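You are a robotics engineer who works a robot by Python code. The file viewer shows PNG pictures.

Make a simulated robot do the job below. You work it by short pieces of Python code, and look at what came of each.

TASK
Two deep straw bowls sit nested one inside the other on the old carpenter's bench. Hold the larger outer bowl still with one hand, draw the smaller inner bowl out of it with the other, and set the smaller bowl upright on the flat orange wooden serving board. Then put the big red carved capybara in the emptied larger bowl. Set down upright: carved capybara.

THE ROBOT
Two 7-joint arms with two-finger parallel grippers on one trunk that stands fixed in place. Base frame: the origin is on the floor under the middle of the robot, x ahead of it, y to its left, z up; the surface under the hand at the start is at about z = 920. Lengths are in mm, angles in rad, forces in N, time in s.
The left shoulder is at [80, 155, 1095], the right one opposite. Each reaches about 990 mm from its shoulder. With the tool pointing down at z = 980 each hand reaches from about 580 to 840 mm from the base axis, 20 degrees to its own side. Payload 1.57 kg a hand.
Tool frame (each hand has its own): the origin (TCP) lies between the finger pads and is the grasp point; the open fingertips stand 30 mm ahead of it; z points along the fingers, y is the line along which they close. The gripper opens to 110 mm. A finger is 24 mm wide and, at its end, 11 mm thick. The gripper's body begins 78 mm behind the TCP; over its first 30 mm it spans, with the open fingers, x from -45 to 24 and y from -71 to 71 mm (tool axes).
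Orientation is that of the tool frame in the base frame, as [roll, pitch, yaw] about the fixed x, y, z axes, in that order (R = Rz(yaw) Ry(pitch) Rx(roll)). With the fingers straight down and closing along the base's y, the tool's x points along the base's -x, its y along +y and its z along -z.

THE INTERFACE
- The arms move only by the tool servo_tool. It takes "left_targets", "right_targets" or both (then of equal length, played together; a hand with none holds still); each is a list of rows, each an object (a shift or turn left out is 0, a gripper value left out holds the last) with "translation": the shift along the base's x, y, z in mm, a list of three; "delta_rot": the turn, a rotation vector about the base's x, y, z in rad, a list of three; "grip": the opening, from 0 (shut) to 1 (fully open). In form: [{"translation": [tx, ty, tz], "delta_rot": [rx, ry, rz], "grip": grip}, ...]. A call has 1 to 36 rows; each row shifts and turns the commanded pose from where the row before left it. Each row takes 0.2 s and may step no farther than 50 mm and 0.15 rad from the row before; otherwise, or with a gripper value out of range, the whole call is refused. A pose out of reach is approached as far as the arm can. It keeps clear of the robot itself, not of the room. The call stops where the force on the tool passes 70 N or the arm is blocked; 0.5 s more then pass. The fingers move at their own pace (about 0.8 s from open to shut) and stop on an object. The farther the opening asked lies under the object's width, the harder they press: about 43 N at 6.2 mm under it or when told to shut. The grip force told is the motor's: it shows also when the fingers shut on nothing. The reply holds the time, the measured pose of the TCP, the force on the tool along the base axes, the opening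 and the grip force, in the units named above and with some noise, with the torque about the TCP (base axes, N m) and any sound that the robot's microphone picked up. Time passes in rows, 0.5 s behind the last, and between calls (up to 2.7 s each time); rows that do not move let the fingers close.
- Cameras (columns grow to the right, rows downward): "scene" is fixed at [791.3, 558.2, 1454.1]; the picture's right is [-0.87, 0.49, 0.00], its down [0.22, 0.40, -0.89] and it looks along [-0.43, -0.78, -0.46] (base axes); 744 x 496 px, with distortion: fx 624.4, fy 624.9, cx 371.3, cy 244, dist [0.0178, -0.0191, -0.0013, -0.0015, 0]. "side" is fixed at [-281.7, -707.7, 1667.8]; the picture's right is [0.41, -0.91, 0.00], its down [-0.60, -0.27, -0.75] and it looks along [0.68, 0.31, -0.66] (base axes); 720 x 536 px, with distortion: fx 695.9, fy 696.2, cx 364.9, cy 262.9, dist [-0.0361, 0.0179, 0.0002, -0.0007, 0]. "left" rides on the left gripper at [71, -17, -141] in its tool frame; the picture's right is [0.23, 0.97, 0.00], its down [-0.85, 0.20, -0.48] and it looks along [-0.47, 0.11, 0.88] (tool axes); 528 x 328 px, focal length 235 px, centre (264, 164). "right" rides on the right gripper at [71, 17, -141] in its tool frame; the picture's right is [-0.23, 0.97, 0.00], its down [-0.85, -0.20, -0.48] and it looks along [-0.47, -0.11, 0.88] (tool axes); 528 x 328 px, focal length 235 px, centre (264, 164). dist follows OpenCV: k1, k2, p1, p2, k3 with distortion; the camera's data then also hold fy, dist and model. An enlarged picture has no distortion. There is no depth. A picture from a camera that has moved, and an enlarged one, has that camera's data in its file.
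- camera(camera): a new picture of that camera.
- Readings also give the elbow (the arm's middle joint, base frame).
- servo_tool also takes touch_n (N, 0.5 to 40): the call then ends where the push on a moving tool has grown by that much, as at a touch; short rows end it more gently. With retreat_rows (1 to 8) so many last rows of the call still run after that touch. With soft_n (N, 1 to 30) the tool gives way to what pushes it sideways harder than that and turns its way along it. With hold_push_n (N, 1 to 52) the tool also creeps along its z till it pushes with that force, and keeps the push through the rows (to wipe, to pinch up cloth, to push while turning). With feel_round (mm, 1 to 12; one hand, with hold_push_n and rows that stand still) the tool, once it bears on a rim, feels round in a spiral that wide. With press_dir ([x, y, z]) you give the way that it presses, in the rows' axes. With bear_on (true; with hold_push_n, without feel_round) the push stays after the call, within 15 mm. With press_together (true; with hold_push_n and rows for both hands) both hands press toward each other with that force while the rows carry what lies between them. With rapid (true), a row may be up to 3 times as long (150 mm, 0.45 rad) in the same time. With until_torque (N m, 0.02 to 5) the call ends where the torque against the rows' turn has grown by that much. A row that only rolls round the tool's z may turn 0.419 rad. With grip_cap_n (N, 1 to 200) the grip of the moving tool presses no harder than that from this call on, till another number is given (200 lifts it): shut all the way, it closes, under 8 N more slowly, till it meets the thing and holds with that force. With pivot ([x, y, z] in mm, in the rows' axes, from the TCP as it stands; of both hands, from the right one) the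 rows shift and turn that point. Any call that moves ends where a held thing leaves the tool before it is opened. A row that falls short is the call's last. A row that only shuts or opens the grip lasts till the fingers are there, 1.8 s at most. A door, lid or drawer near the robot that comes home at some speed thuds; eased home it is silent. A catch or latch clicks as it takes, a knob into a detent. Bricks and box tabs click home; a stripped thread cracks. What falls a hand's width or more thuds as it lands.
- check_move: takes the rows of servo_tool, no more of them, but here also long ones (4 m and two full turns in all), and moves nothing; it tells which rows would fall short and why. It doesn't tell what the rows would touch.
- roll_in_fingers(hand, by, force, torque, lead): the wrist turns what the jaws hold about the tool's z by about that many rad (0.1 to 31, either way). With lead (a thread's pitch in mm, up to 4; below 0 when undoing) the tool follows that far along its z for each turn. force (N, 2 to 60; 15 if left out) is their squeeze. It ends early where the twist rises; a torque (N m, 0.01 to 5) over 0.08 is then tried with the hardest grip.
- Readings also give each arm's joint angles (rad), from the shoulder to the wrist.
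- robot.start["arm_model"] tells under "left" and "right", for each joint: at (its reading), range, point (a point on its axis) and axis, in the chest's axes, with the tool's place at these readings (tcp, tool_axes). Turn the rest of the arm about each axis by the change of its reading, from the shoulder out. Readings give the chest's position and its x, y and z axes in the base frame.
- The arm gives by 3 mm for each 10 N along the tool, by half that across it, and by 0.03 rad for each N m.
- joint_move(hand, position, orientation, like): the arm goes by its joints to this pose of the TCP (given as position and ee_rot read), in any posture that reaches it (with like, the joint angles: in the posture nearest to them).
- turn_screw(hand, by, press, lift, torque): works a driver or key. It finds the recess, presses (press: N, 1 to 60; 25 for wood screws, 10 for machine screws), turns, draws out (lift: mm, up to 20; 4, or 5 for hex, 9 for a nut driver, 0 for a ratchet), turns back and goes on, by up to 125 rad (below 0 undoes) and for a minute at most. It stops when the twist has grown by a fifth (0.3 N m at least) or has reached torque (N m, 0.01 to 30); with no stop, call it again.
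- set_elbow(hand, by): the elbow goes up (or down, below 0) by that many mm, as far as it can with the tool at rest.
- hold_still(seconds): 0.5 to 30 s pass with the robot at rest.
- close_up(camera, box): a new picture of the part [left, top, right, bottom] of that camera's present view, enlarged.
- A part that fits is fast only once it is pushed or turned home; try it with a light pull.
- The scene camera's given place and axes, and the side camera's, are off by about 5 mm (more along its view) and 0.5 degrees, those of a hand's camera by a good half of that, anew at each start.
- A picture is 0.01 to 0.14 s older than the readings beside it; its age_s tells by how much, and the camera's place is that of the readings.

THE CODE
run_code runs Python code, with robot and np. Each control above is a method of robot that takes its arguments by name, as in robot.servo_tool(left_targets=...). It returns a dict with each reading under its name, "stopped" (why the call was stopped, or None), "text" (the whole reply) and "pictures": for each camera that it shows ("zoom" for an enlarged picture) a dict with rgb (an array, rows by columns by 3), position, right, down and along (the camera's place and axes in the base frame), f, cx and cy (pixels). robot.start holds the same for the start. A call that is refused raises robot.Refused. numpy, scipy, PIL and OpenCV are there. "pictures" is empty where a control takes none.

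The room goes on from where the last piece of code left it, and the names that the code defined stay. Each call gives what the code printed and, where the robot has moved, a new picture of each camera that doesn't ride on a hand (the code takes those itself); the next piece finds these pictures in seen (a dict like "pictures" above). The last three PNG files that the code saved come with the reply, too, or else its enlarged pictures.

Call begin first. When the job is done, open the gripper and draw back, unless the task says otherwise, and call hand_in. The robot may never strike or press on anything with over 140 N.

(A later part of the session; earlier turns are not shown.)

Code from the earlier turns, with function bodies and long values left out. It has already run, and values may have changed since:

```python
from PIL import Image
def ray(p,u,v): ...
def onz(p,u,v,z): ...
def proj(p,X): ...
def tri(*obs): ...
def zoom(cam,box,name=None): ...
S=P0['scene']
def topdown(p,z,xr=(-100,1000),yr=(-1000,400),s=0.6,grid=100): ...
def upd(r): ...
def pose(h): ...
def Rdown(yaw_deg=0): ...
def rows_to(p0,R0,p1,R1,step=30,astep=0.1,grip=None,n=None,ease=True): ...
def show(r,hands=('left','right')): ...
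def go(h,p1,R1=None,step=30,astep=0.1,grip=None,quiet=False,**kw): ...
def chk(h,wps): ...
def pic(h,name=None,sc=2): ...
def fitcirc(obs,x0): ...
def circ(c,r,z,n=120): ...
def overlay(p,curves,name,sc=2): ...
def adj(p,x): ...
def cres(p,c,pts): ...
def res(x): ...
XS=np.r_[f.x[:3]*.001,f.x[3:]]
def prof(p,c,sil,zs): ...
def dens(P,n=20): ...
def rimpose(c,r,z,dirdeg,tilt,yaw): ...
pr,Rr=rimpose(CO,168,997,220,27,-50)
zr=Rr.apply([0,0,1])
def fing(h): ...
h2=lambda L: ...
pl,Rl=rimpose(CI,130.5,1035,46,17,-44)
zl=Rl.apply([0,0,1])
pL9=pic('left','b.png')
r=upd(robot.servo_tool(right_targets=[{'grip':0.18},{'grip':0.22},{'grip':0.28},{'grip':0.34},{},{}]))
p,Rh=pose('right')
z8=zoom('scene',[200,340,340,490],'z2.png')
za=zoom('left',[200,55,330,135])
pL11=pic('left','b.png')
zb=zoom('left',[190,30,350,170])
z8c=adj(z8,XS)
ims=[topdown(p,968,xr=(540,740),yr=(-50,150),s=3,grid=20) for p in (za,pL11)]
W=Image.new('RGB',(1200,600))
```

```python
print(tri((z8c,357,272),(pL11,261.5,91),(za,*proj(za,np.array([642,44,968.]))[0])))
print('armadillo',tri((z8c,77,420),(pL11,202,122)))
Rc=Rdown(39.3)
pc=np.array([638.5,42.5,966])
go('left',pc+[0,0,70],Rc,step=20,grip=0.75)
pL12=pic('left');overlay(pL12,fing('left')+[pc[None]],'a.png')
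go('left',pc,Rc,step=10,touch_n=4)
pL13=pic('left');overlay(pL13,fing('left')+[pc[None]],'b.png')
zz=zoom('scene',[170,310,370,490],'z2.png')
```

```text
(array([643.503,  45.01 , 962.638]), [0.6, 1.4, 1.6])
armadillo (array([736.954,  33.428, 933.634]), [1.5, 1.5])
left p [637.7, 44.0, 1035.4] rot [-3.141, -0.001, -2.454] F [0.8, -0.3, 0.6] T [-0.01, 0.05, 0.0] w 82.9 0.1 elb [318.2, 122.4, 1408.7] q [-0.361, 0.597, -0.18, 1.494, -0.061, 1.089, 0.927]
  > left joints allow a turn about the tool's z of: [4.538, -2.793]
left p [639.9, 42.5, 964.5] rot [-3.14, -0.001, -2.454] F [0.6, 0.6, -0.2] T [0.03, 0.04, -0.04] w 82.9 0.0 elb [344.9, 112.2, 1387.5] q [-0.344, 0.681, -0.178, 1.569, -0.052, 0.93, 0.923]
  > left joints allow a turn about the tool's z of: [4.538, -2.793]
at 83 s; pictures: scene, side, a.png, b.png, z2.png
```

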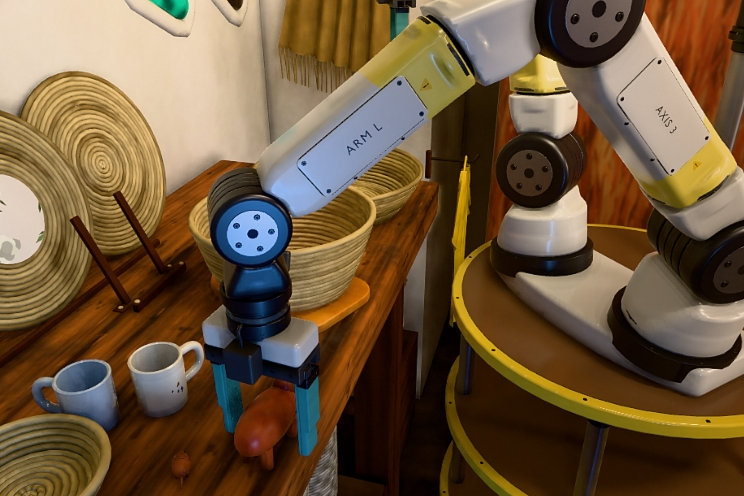

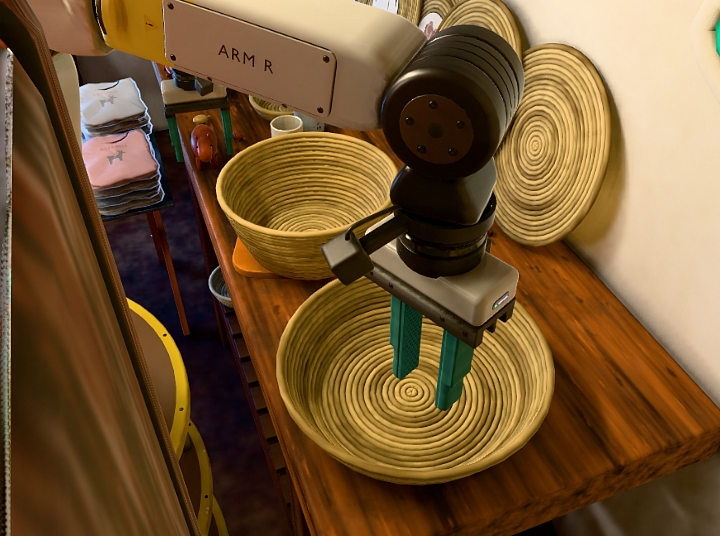

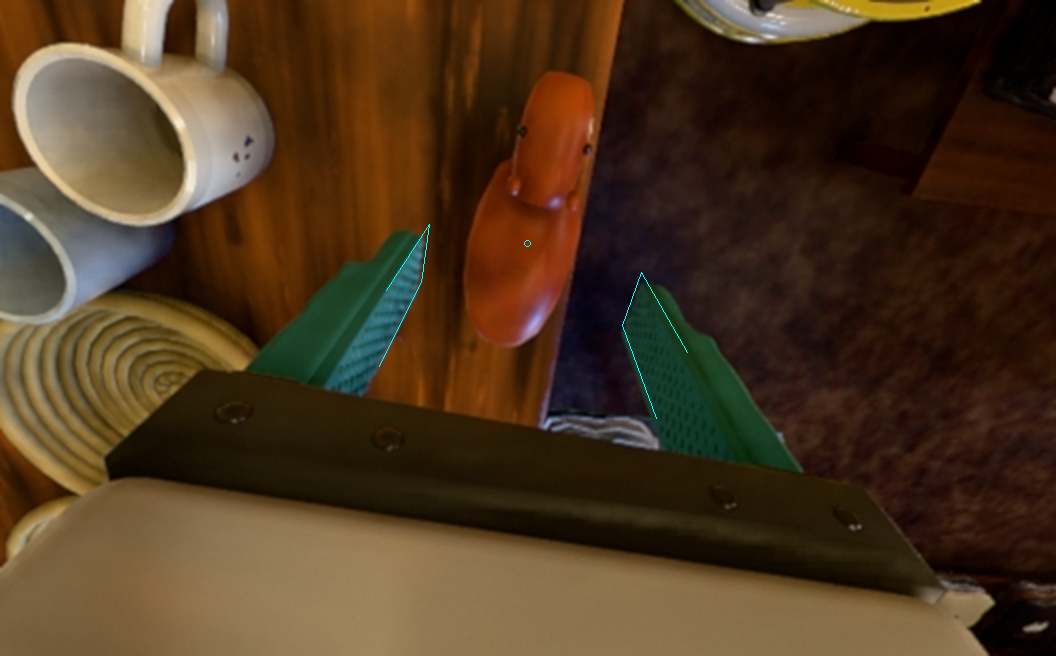

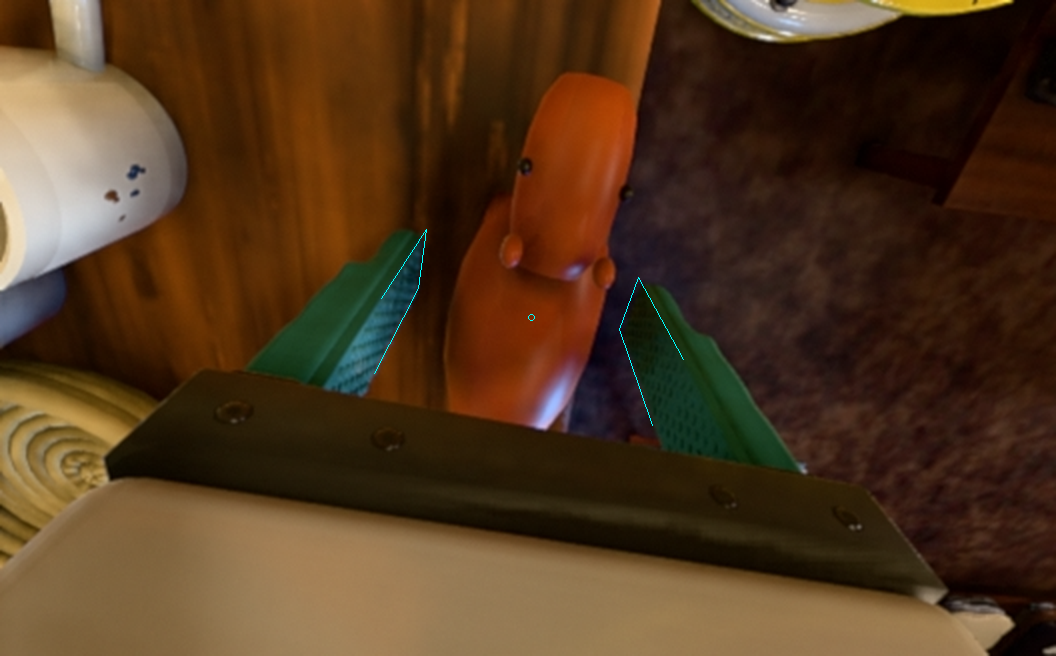

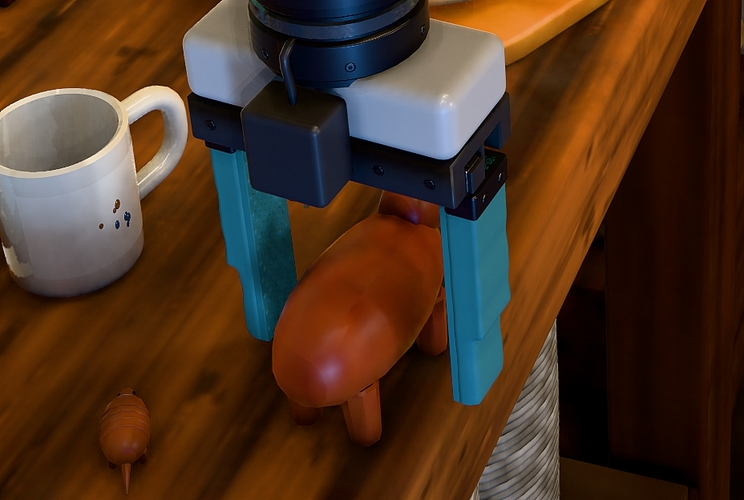

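```python
r=upd(robot.servo_tool(left_targets=[{'grip':0.56}]+[{}]*2,grip_cap_n=7))
r=upd(robot.servo_tool(left_targets=[{'grip':0.0}]+[{}]*6,grip_cap_n=7));show(r,('left',))
r=upd(robot.servo_tool(left_targets=[{'grip':0.0}]+[{}]*4,grip_cap_n=25));show(r,('left',))
pgc,Rgc=pose('left')
pL14=pic('left','a.png')
r=upd(robot.servo_tool(left_targets=[{'translation':[0,0,3]}]*3+[{'translation':[0,0,7]}]*4+[{}]*3));show(r,('left',))
pL15=pic('left','b.png')
zz=zoom('scene',[170,310,370,490],'z2.png')
```

```text
left p [639.8, 42.1, 964.9] rot [3.136, 0.002, -2.457] F [-0.9, -1.6, 2.5] T [0.01, 0.0, 0.0] w 49.0 8.9 elb [343.9, 112.1, 1385.7] q [-0.349, 0.682, -0.182, 1.566, -0.058, 0.935, 0.929]
  > left joints allow a turn about the tool's z of: [4.538, -2.793]
left p [640.1, 42.6, 964.9] rot [-3.14, 0.005, -2.453] F [-0.8, -0.4, 2.4] T [0.04, 0.0, 0.03] w 48.9 24.0 elb [342.1, 113.8, 1386.3] q [-0.347, 0.679, -0.182, 1.571, -0.058, 0.927, 0.927]
  > left joints allow a turn about the tool's z of: [4.538, -2.793]
left p [637.4, 43.5, 1004.2] rot [-3.139, 0.006, -2.454] F [-0.6, 0.2, -1.0] T [0.02, -0.02, -0.01] w 48.9 23.6 elb [326.5, 117.0, 1400.6] q [-0.36, 0.63, -0.183, 1.543, -0.059, 1.005, 0.929]
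  > left joints allow a turn about the tool's z of: [4.538, -2.793]
at 91 s; pictures: scene, side, a.png, b.png, z2.png
```

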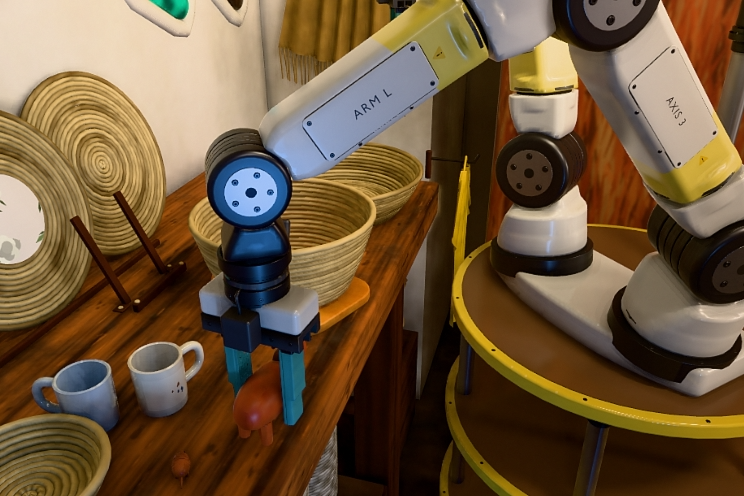

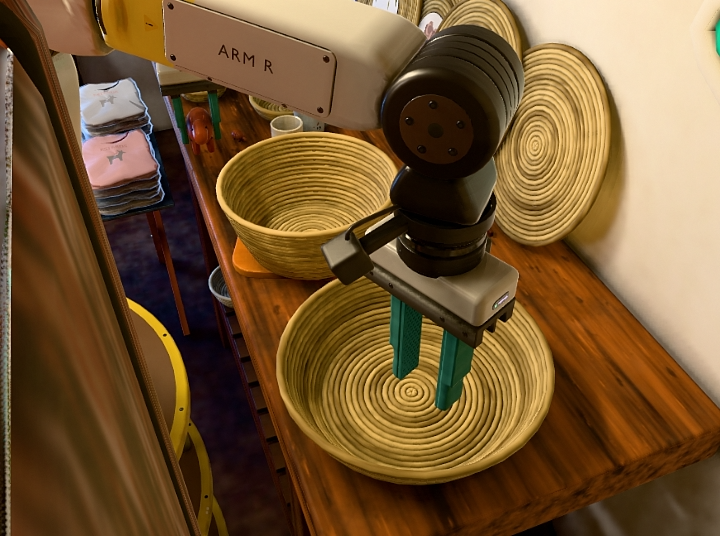

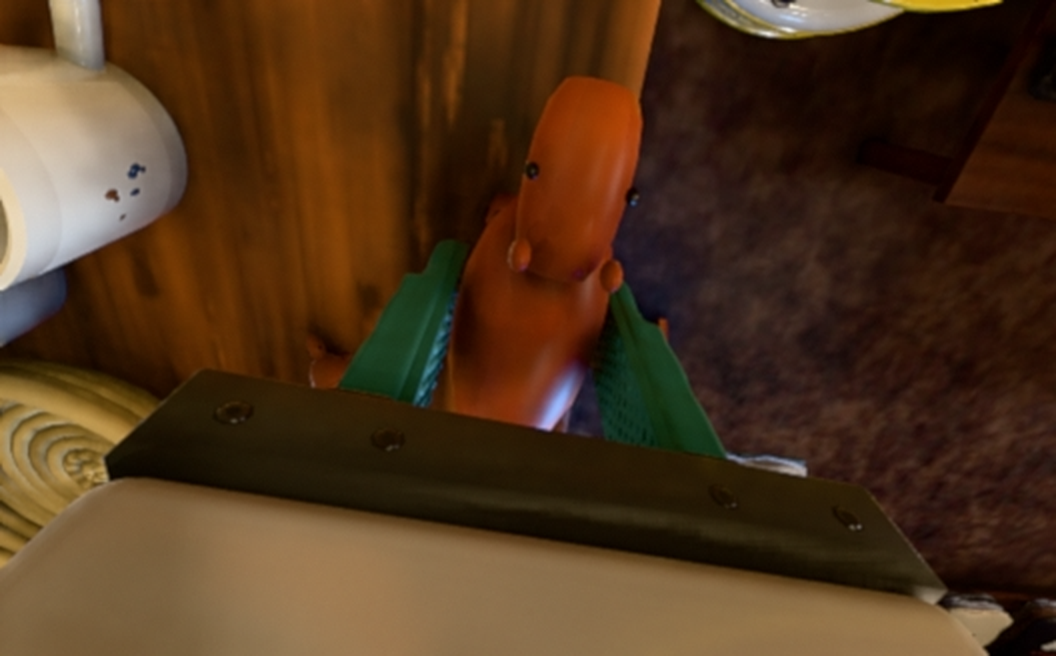

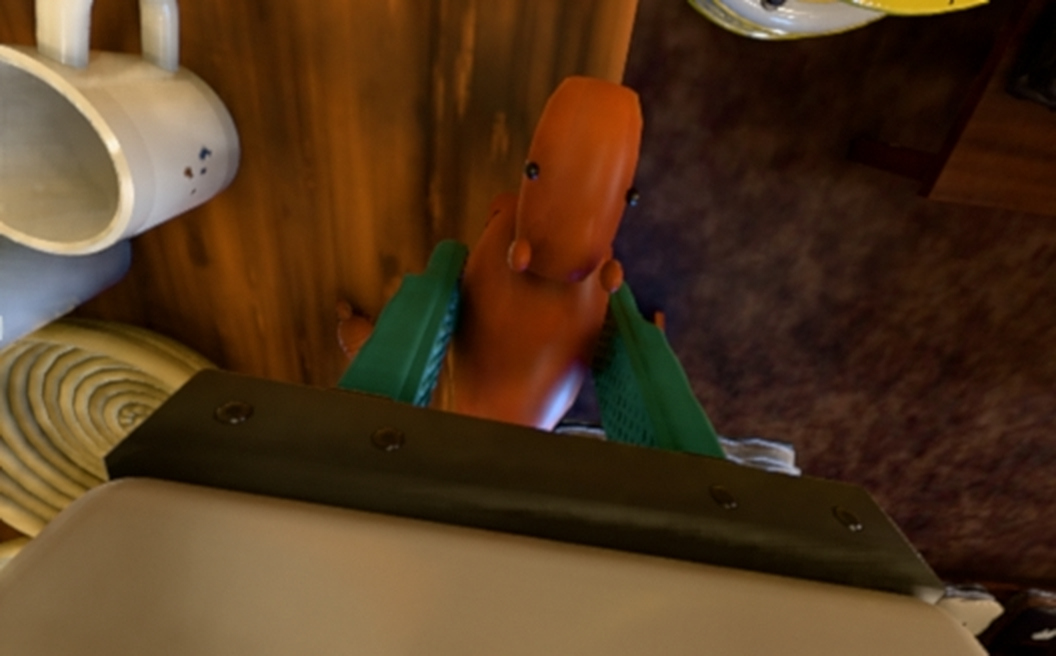

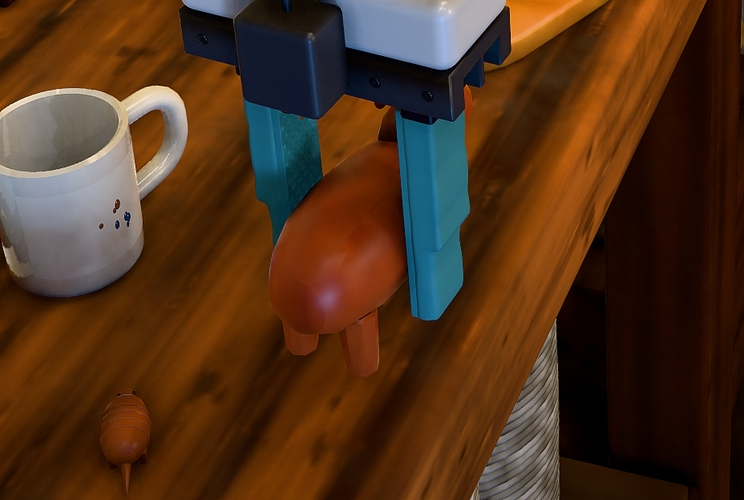

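```python
Dn=seen['side']
print('outer floor centre',onz(Dn,410.5,391,930),onz(pL9,61,37,930))
Rp=Rdown(-45)
TB=np.array([280,-527.])
chk('left',[([638,42,1160],Rc),([TB[0],TB[1],1160],Rp),([TB[0],TB[1],972],Rp)])
go('left',[630,35,1160],Rc,step=22)
go('left',[TB[0]+20,TB[1]+25,1160],Rp,step=22,astep=0.06)
pL16=pic('left','a.png')
```

```text
outer floor centre [ 271.66  -526.115  930.   ] [ 278.258 -522.326  930.   ]
left hand would fall short: row 2, 3 (row 2: the arm is stretched; short by 61.0 mm and 0.14 rad; another posture of the arm reaches the last pose)
left p [630.2, 34.9, 1159.0] rot [3.138, -0.005, -2.456] F [-0.5, 0.2, -0.9] T [0.02, 0.01, 0.01] w 48.9 24.1 elb [291.1, 126.6, 1425.7] q [-0.407, 0.518, -0.182, 1.274, -0.065, 1.4, 0.946]
  > left joints allow a turn about the tool's z of: [4.363, -2.793]
left p [312.7, -483.4, 1158.6] rot [-3.139, 0.0, 2.406] F [0.2, 0.2, -1.6] T [0.0, -0.04, 0.01] w 48.9 23.8 elb [206.9, -172.3, 1274.9] q [-1.21, 1.15, 0.223, 0.312, -0.251, 1.833, 0.532]
  > left hand out of reach, approached as far as the arm can: row 30 (row 30: the arm is stretched; short by 16.0 mm and 0.035 rad)
  > left joints allow a turn about the tool's z of: [3.491, -2.443]
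at 100 s; pictures: scene, side, a.png
```

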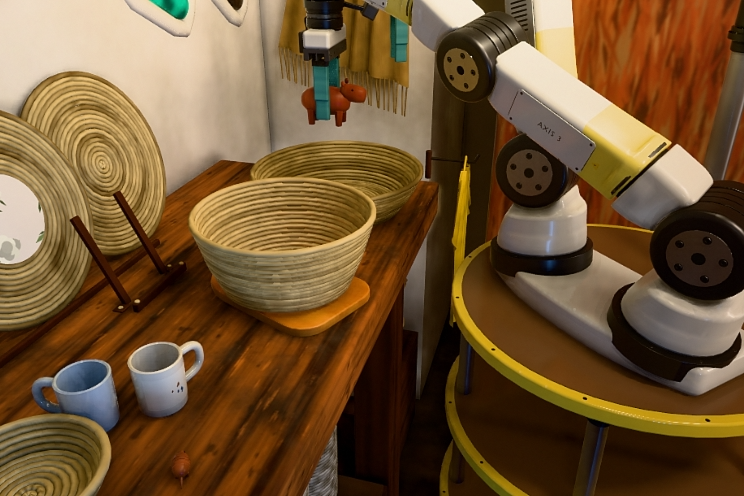

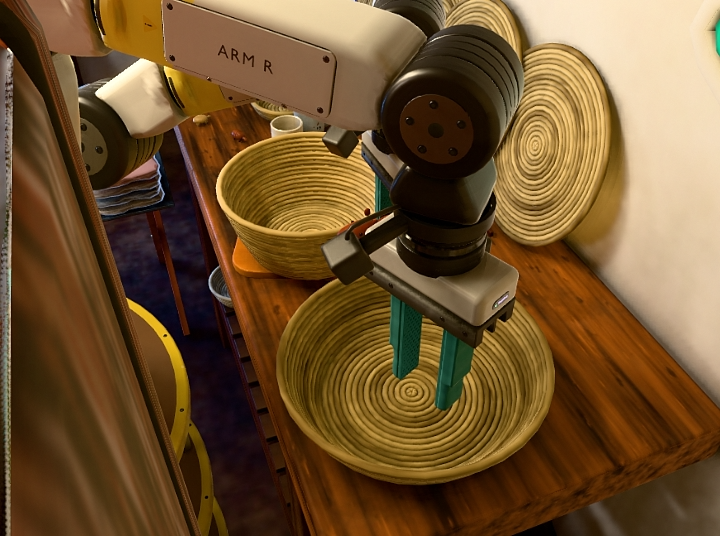

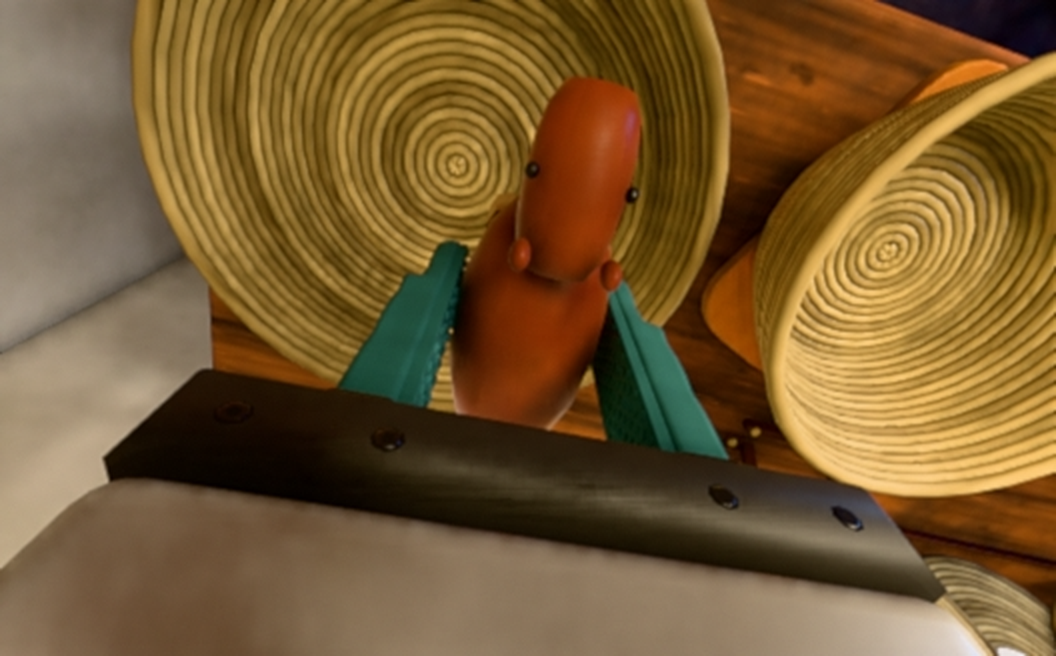

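```python
print('outer floor centre',onz(pL16,228.5,82.5,930))
p,Rh=pose('left');Rp=Rdown(-42)
chk('left',[([310,-485,1100],Rp),([298,-503,1040],Rp),([290,-513,1000],Rp),([290,-513,968],Rp)])
r=upd(robot.servo_tool(left_targets=[{'translation':[0,1,-4]}]*2+[{'translation':[0,0,-8]}]*4));show(r)
```

```text
outer floor centre [ 276.039 -526.616  930.   ]
every row is in reach
left p [315.3, -482.7, 1116.8] rot [-3.137, 0.002, 2.406] F [-0.1, 0.3, -0.4] T [0.01, 0.0, -0.03] w 48.9 24.5 elb [211.9, -145.8, 1312.5] q [-1.164, 1.04, 0.229, 0.665, -0.239, 1.599, 0.572]
right p [92.6, -600.5, 1217.9] rot [3.139, -0.002, 2.791] F [-0.5, -0.2, 0.3] T [0.0, -0.03, 0.0] w 36.8 0.2 elb [76.7, -248.9, 1476.3] q [1.072, -0.023, -0.464, 1.583, -0.016, 1.421, -1.183]
  > left joints allow a turn about the tool's z of: [3.665, -2.443]
at 102 s; pictures: scene, side
```

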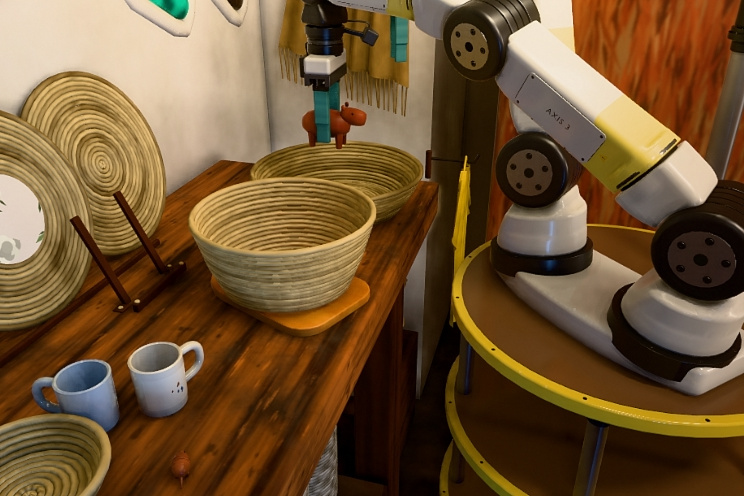

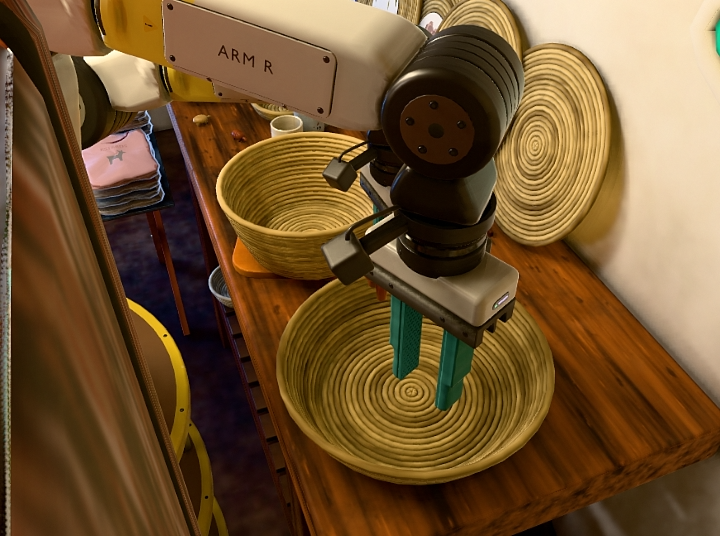

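```python
go('left',[300,-502,1045],Rp,step=14,touch_n=6)
go('left',[291,-514,996],Rp,step=10,touch_n=5)
r=upd(robot.hold_still(seconds=1));show(r)
pL17=pic('left','a.png');pR5=pic('right','b.png')
zz=zoom('side',[280,240,560,490],'z2.png')
```

```text
left p [297.0, -501.6, 1045.3] rot [-3.139, -0.002, 2.406] F [0.3, 0.2, -1.2] T [0.04, 0.02, 0.01] w 48.9 24.0 elb [209.5, -157.8, 1293.6] q [-1.185, 1.094, 0.222, 0.768, -0.239, 1.449, 0.614]
  > left joints allow a turn about the tool's z of: [3.84, -1.92]
left p [292.1, -511.5, 996.2] rot [-3.139, -0.002, 2.406] F [0.0, -0.7, -0.7] T [-0.01, -0.01, -0.01] w 48.9 23.7 elb [210.8, -168.5, 1276.7] q [-1.192, 1.15, 0.215, 0.796, -0.244, 1.367, 0.628]
  > left joints allow a turn about the tool's z of: [3.84, -1.222]
left p [292.2, -511.5, 996.3] rot [-3.139, -0.002, 2.406] F [0.1, -0.1, -1.1] T [0.01, 0.01, 0.0] w 48.9 23.8 elb [210.8, -168.5, 1276.7] q [-1.192, 1.15, 0.215, 0.794, -0.243, 1.367, 0.628]
right p [92.6, -600.6, 1217.9] rot [3.139, -0.002, 2.791] F [0.5, 0.2, -0.3] T [0.0, -0.02, 0.02] w 36.8 0.0 elb [76.7, -248.9, 1476.3] q [1.072, -0.023, -0.464, 1.583, -0.016, 1.421, -1.182]
at 109 s; pictures: scene, side, a.png, b.png, z2.png
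```

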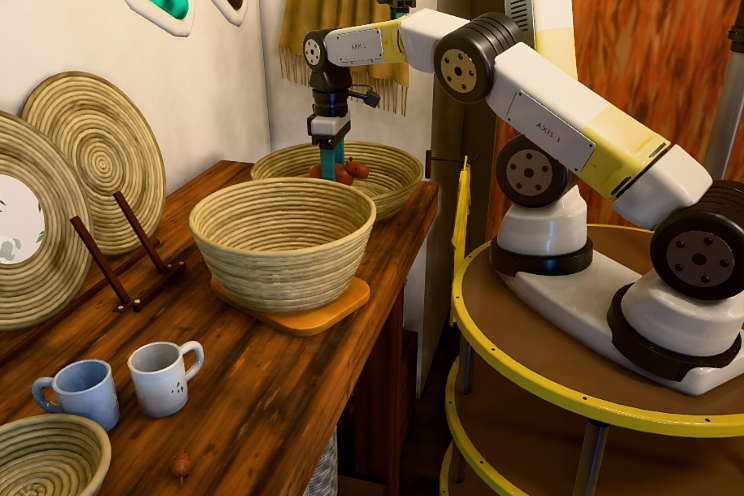

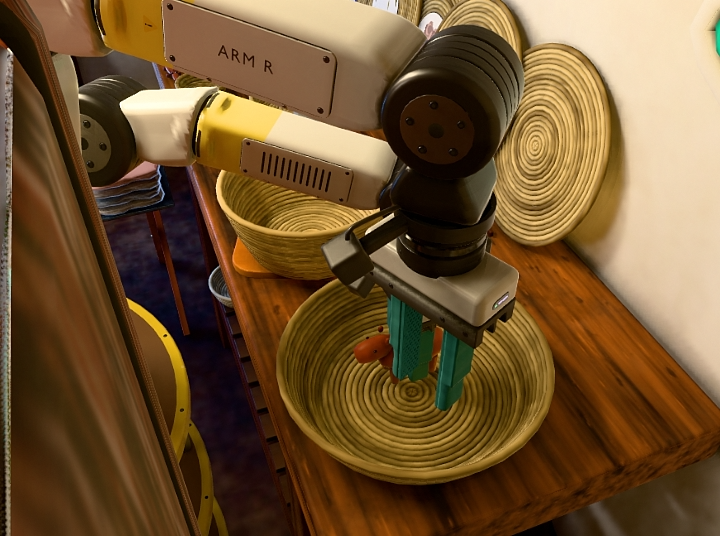

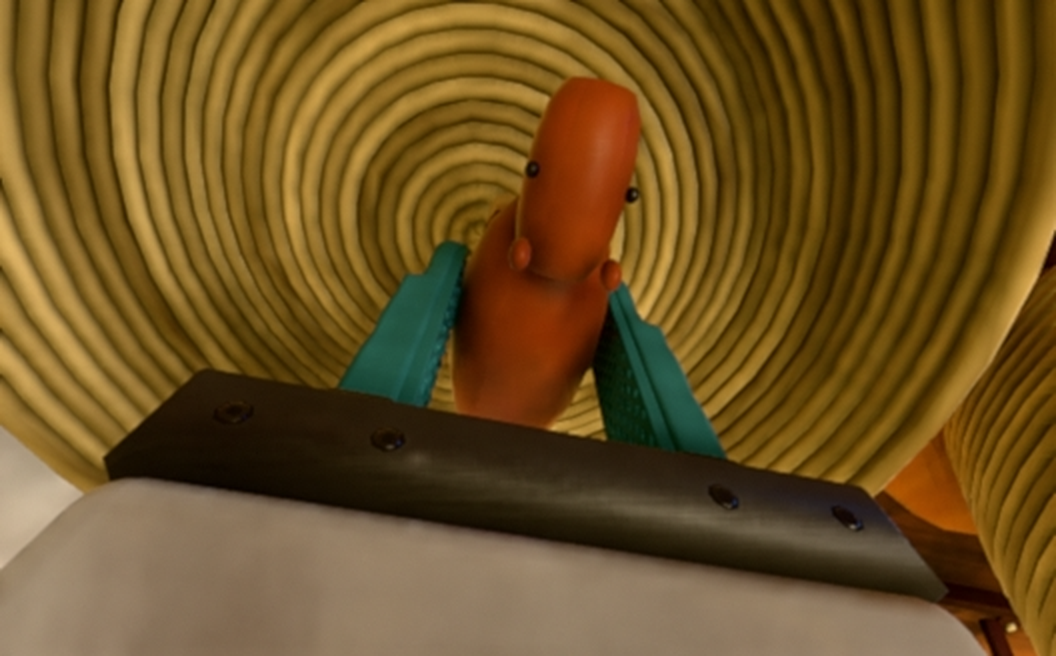

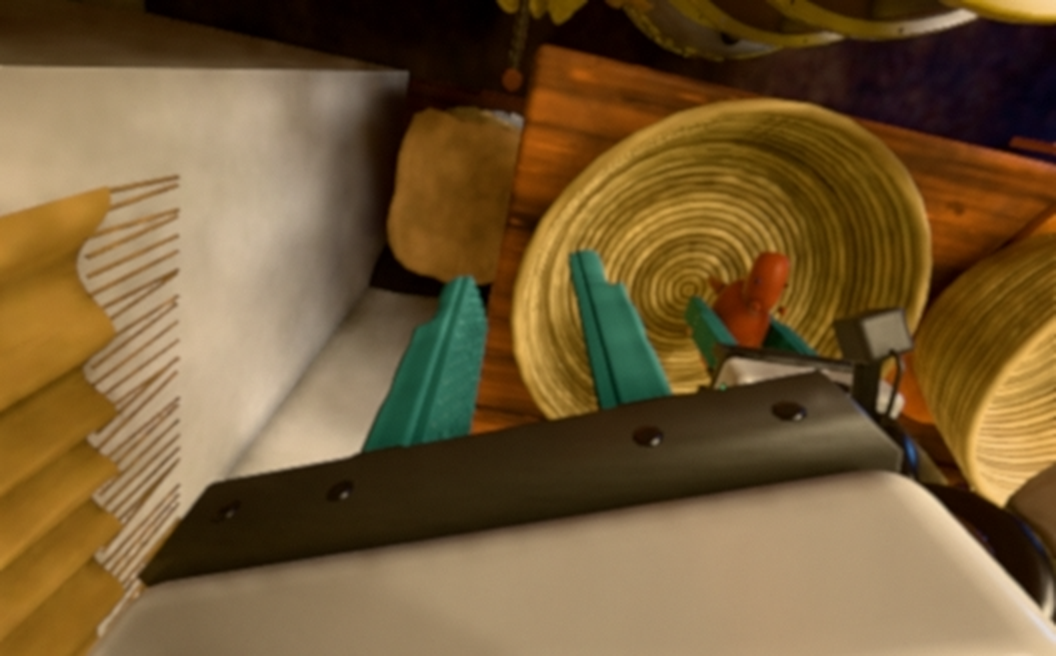

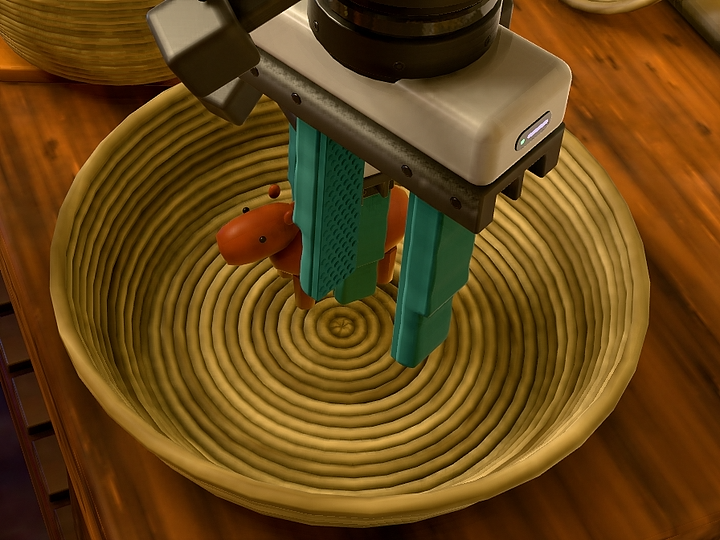

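```python
r=upd(robot.servo_tool(left_targets=[{'translation':[0,0,-3]}]*4+[{'translation':[0,0,-1.0]}]*20,touch_n=3));show(r,('left',))
r=upd(robot.hold_still(seconds=1.5));show(r,('left',))
pL18=pic('left','a.png')
```

```text
left p [291.6, -513.3, 973.9] rot [-3.139, -0.002, 2.406] F [0.3, 1.1, -0.9] T [0.0, -0.01, 0.04] w 48.9 23.8 elb [212.7, -169.0, 1272.1] q [-1.189, 1.164, 0.211, 0.834, -0.244, 1.314, 0.634]
STOPPED stopped in row 17 (left hand): the force on the tool changed by as much as was asked; the commanded pose now lies on the row's line, as far along as the tool got
  > left joints allow a turn about the tool's z of: [3.84, -1.222]
  > stopped in row 17 (left hand): the force on the tool changed by as much as was asked; the commanded pose now lies on the row's line, as far along as the tool got
left p [291.5, -513.3, 973.9] rot [-3.139, -0.002, 2.406] F [-0.3, 0.2, 0.6] T [0.01, -0.02, 0.03] w 48.9 23.5 elb [212.7, -169.0, 1272.1] q [-1.19, 1.164, 0.211, 0.834, -0.246, 1.314, 0.634]
at 114 s; pictures: scene, side, a.png
```

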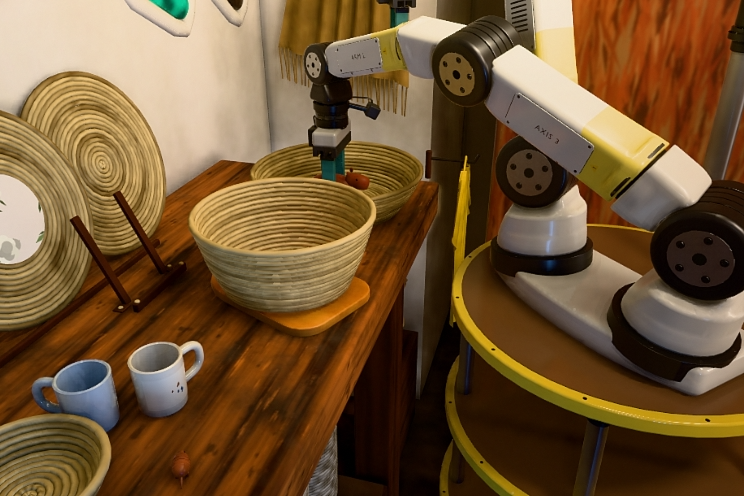

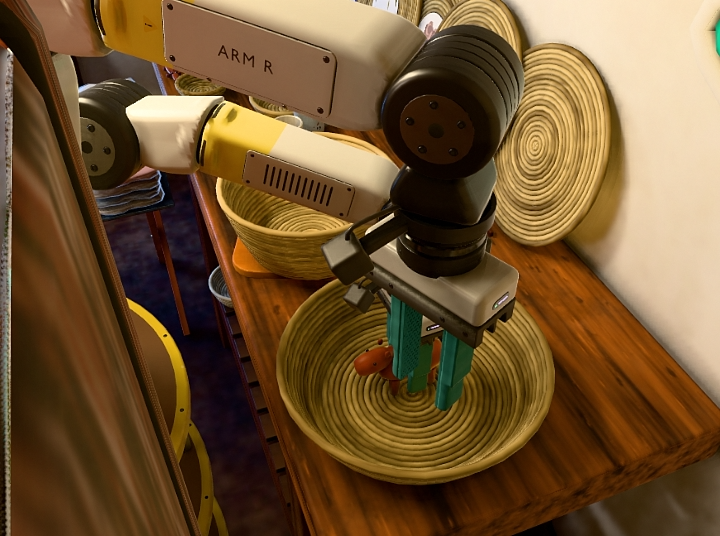

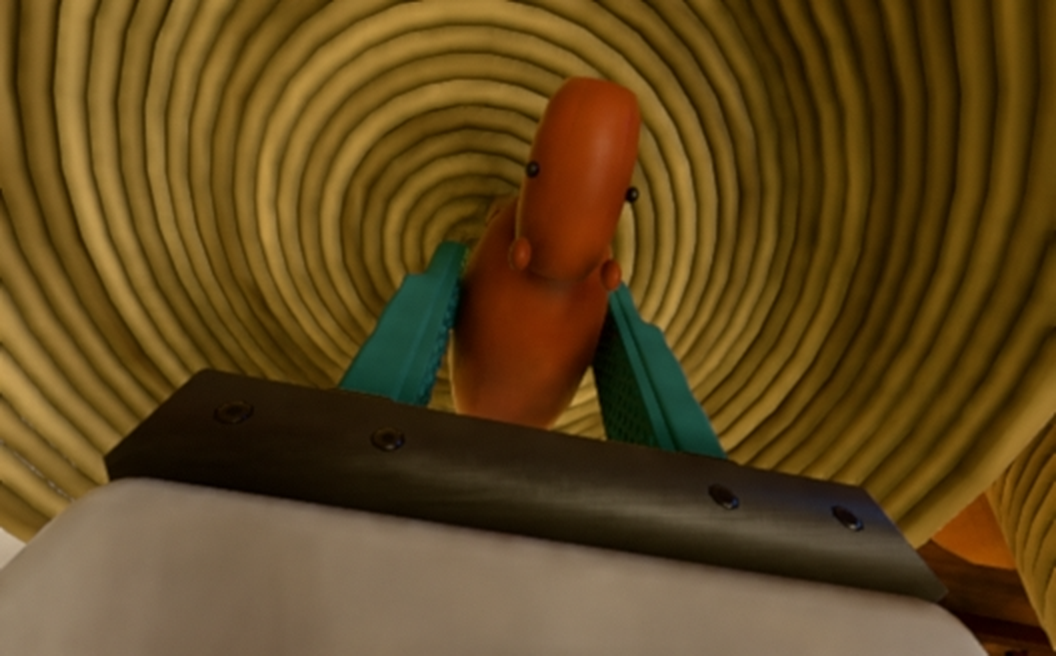

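```python
r=upd(robot.servo_tool(left_targets=[{'grip':0.47},{'grip':0.5},{'grip':0.55},{'grip':0.62},{'grip':0.72},{'grip':0.8},{},{},{}]));show(r,('left',))
pL19=pic('left','a.png')
p,Rh=pose('left')
if r['left_gripper_width']>75:
    go('left',p+[0,0,70],Rp,step=10,touch_n=4)
    go('left',[320,-475,1110],Rp,step=15)
pL20=pic('left','b.png')
```

```text
left p [291.7, -513.5, 973.8] rot [3.136, -0.003, 2.406] F [0.3, 0.8, -0.2] T [0.03, 0.02, 0.01] w 87.9 0.1 elb [209.9, -172.3, 1266.1] q [-1.194, 1.169, 0.208, 0.822, -0.248, 1.325, 0.635]
  > left joints allow a turn about the tool's z of: [3.84, -1.222]
left p [292.7, -512.9, 1044.1] rot [-3.136, -0.003, 2.406] F [-0.8, 0.1, 0.6] T [0.01, 0.03, 0.01] w 87.9 0.1 elb [204.1, -172.5, 1281.7] q [-1.206, 1.138, 0.215, 0.684, -0.232, 1.487, 0.614]
  > left joints allow a turn about the tool's z of: [3.84, -1.745]
left p [320.4, -475.1, 1108.2] rot [-3.14, 0.006, 2.414] F [-0.2, -0.3, 0.7] T [0.01, -0.05, 0.04] w 87.9 0.1 elb [214.8, -138.5, 1322.8] q [-1.152, 1.007, 0.211, 0.749, -0.227, 1.545, 0.574]
  > left joints allow a turn about the tool's z of: [3.84, -2.443]
at 122 s; pictures: scene, side, a.png, b.png
```

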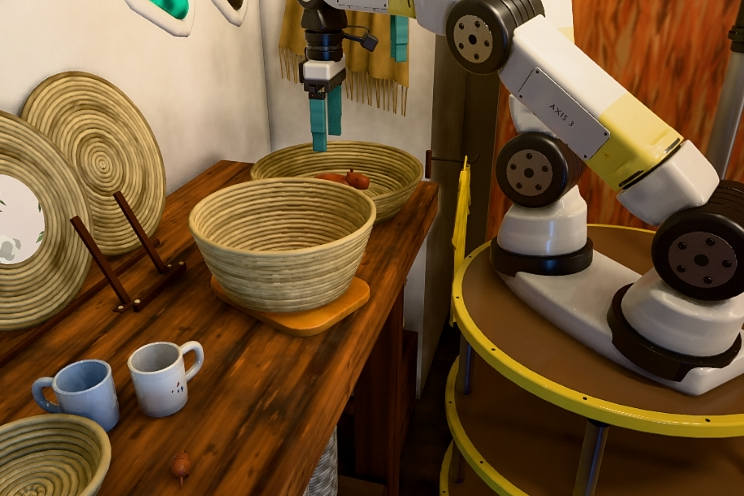

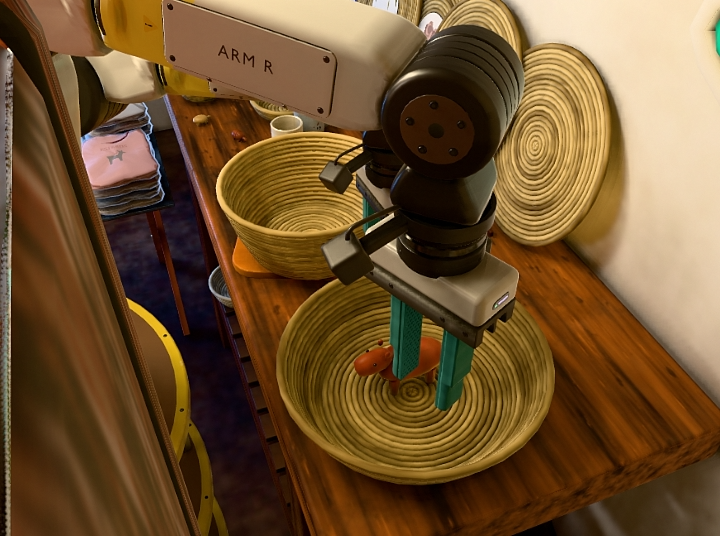

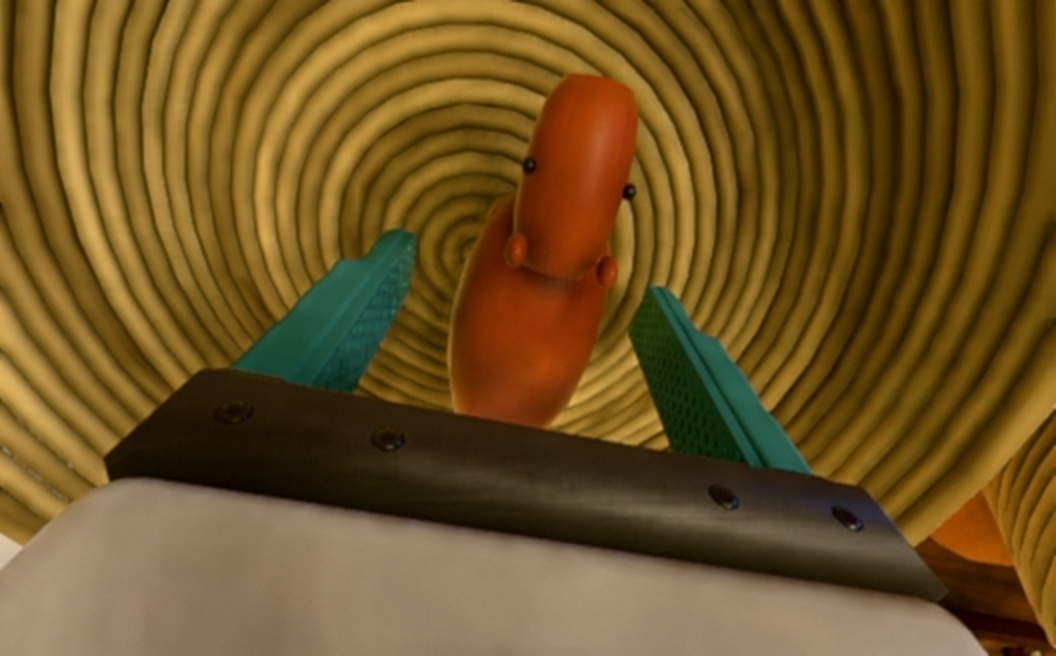

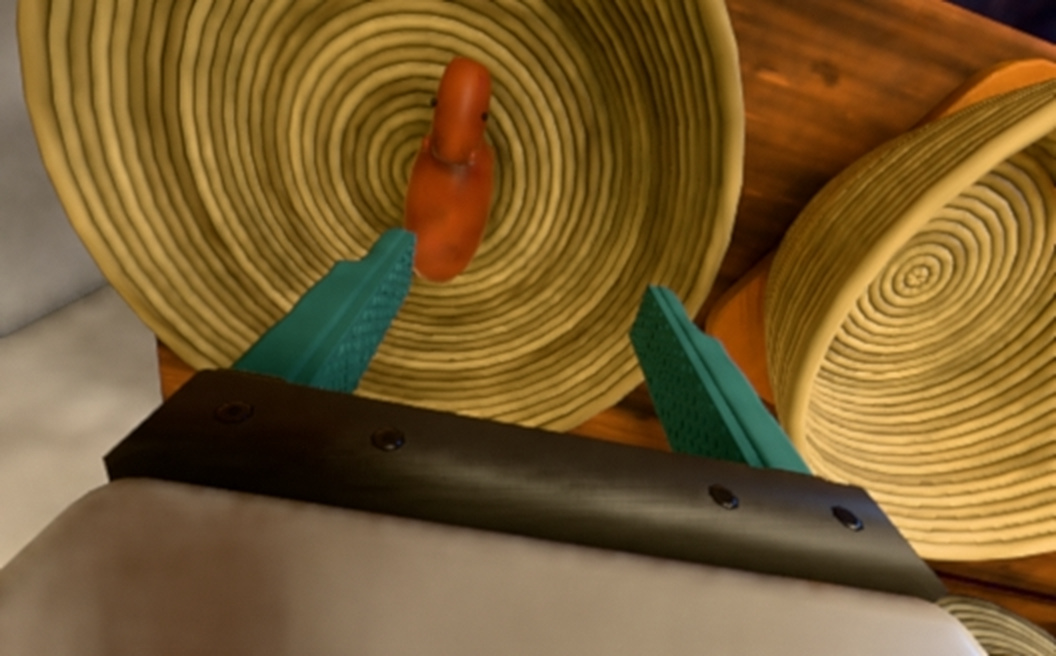

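```python
go('left',[365,-415,1170],Rp,step=20)
go('left',[503,-102,1283],Rdown(0),step=30,grip=1.0)
r=upd(robot.servo_tool(right_targets=[{'grip':1.0},{},{},{}]))
r=upd(robot.hold_still(seconds=3));show(r)
zz=zoom('side',[280,240,560,490],'z1.png')
zz=zoom('scene',[170,120,440,350],'z2.png')
now=robot.camera(camera='scene')['pictures']['scene']
Image.fromarray(((now['rgb'].astype(int)+S['rgb'])//2).astype(np.uint8)).save('c.png')
```

```text
left p [362.5, -414.6, 1171.8] rot [3.136, 0.004, 2.407] F [0.4, 0.5, 0.0] T [0.0, -0.03, -0.02] w 87.9 0.0 elb [232.6, -90.5, 1364.4] q [-1.059, 0.86, 0.209, 0.833, -0.223, 1.609, 0.482]
  > left joints allow a turn about the tool's z of: [3.665, -2.793]
left p [505.2, -100.6, 1283.9] rot [-3.136, -0.007, 3.141] F [0.0, -0.5, 0.2] T [0.03, 0.01, 0.02] w 109.9 0.2 elb [226.6, 104.6, 1456.4] q [-0.646, 0.384, 0.002, 1.187, -0.12, 1.669, 0.642]
  > left joints allow a turn about the tool's z of: [3.84, -2.443]
left p [505.1, -100.8, 1283.8] rot [-3.136, -0.007, 3.141] F [-0.5, -0.7, 0.4] T [0.01, 0.01, 0.0] w 109.9 0.1 elb [226.6, 104.6, 1456.4] q [-0.646, 0.384, 0.002, 1.187, -0.122, 1.669, 0.642]
right p [91.4, -600.1, 1217.1] rot [3.137, -0.009, 2.791] F [0.4, 0.3, 0.0] T [0.02, 0.02, 0.03] w 109.5 0.0 elb [75.4, -248.6, 1477.5] q [1.072, -0.016, -0.466, 1.58, -0.016, 1.422, -1.185]
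at 132 s; pictures: scene, side, z1.png, z2.png, c.png
```

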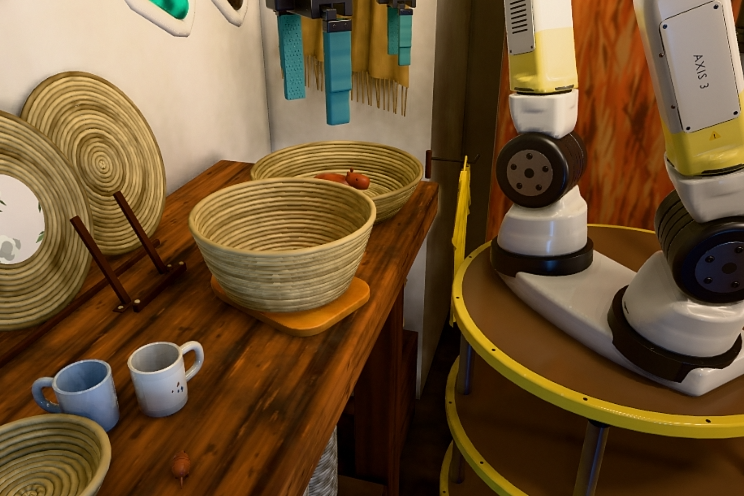

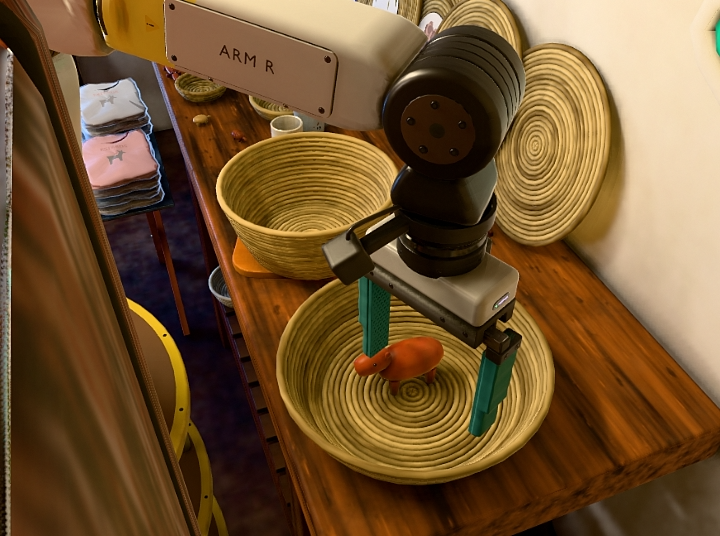

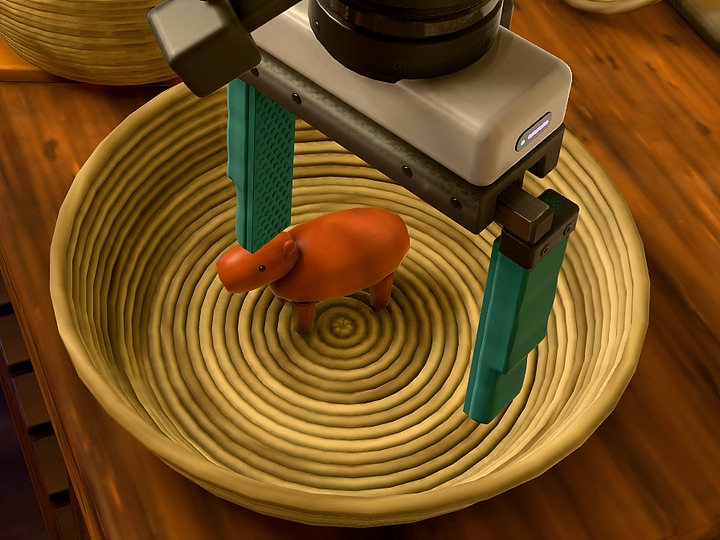

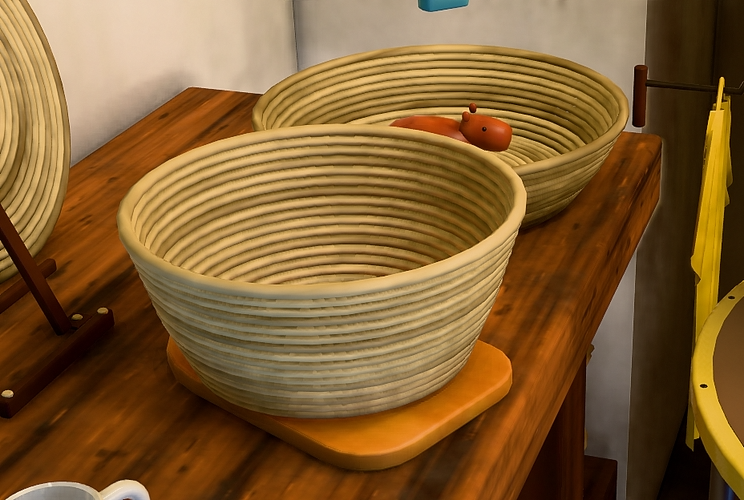

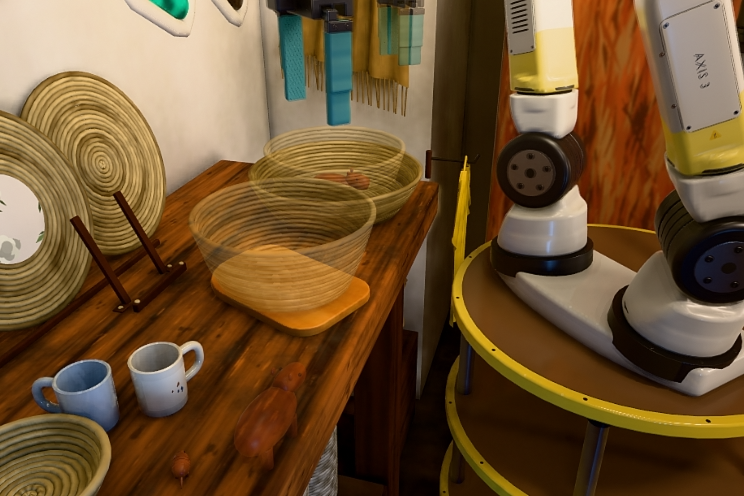

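Request:
hand_in()

```text
Handed in.
```

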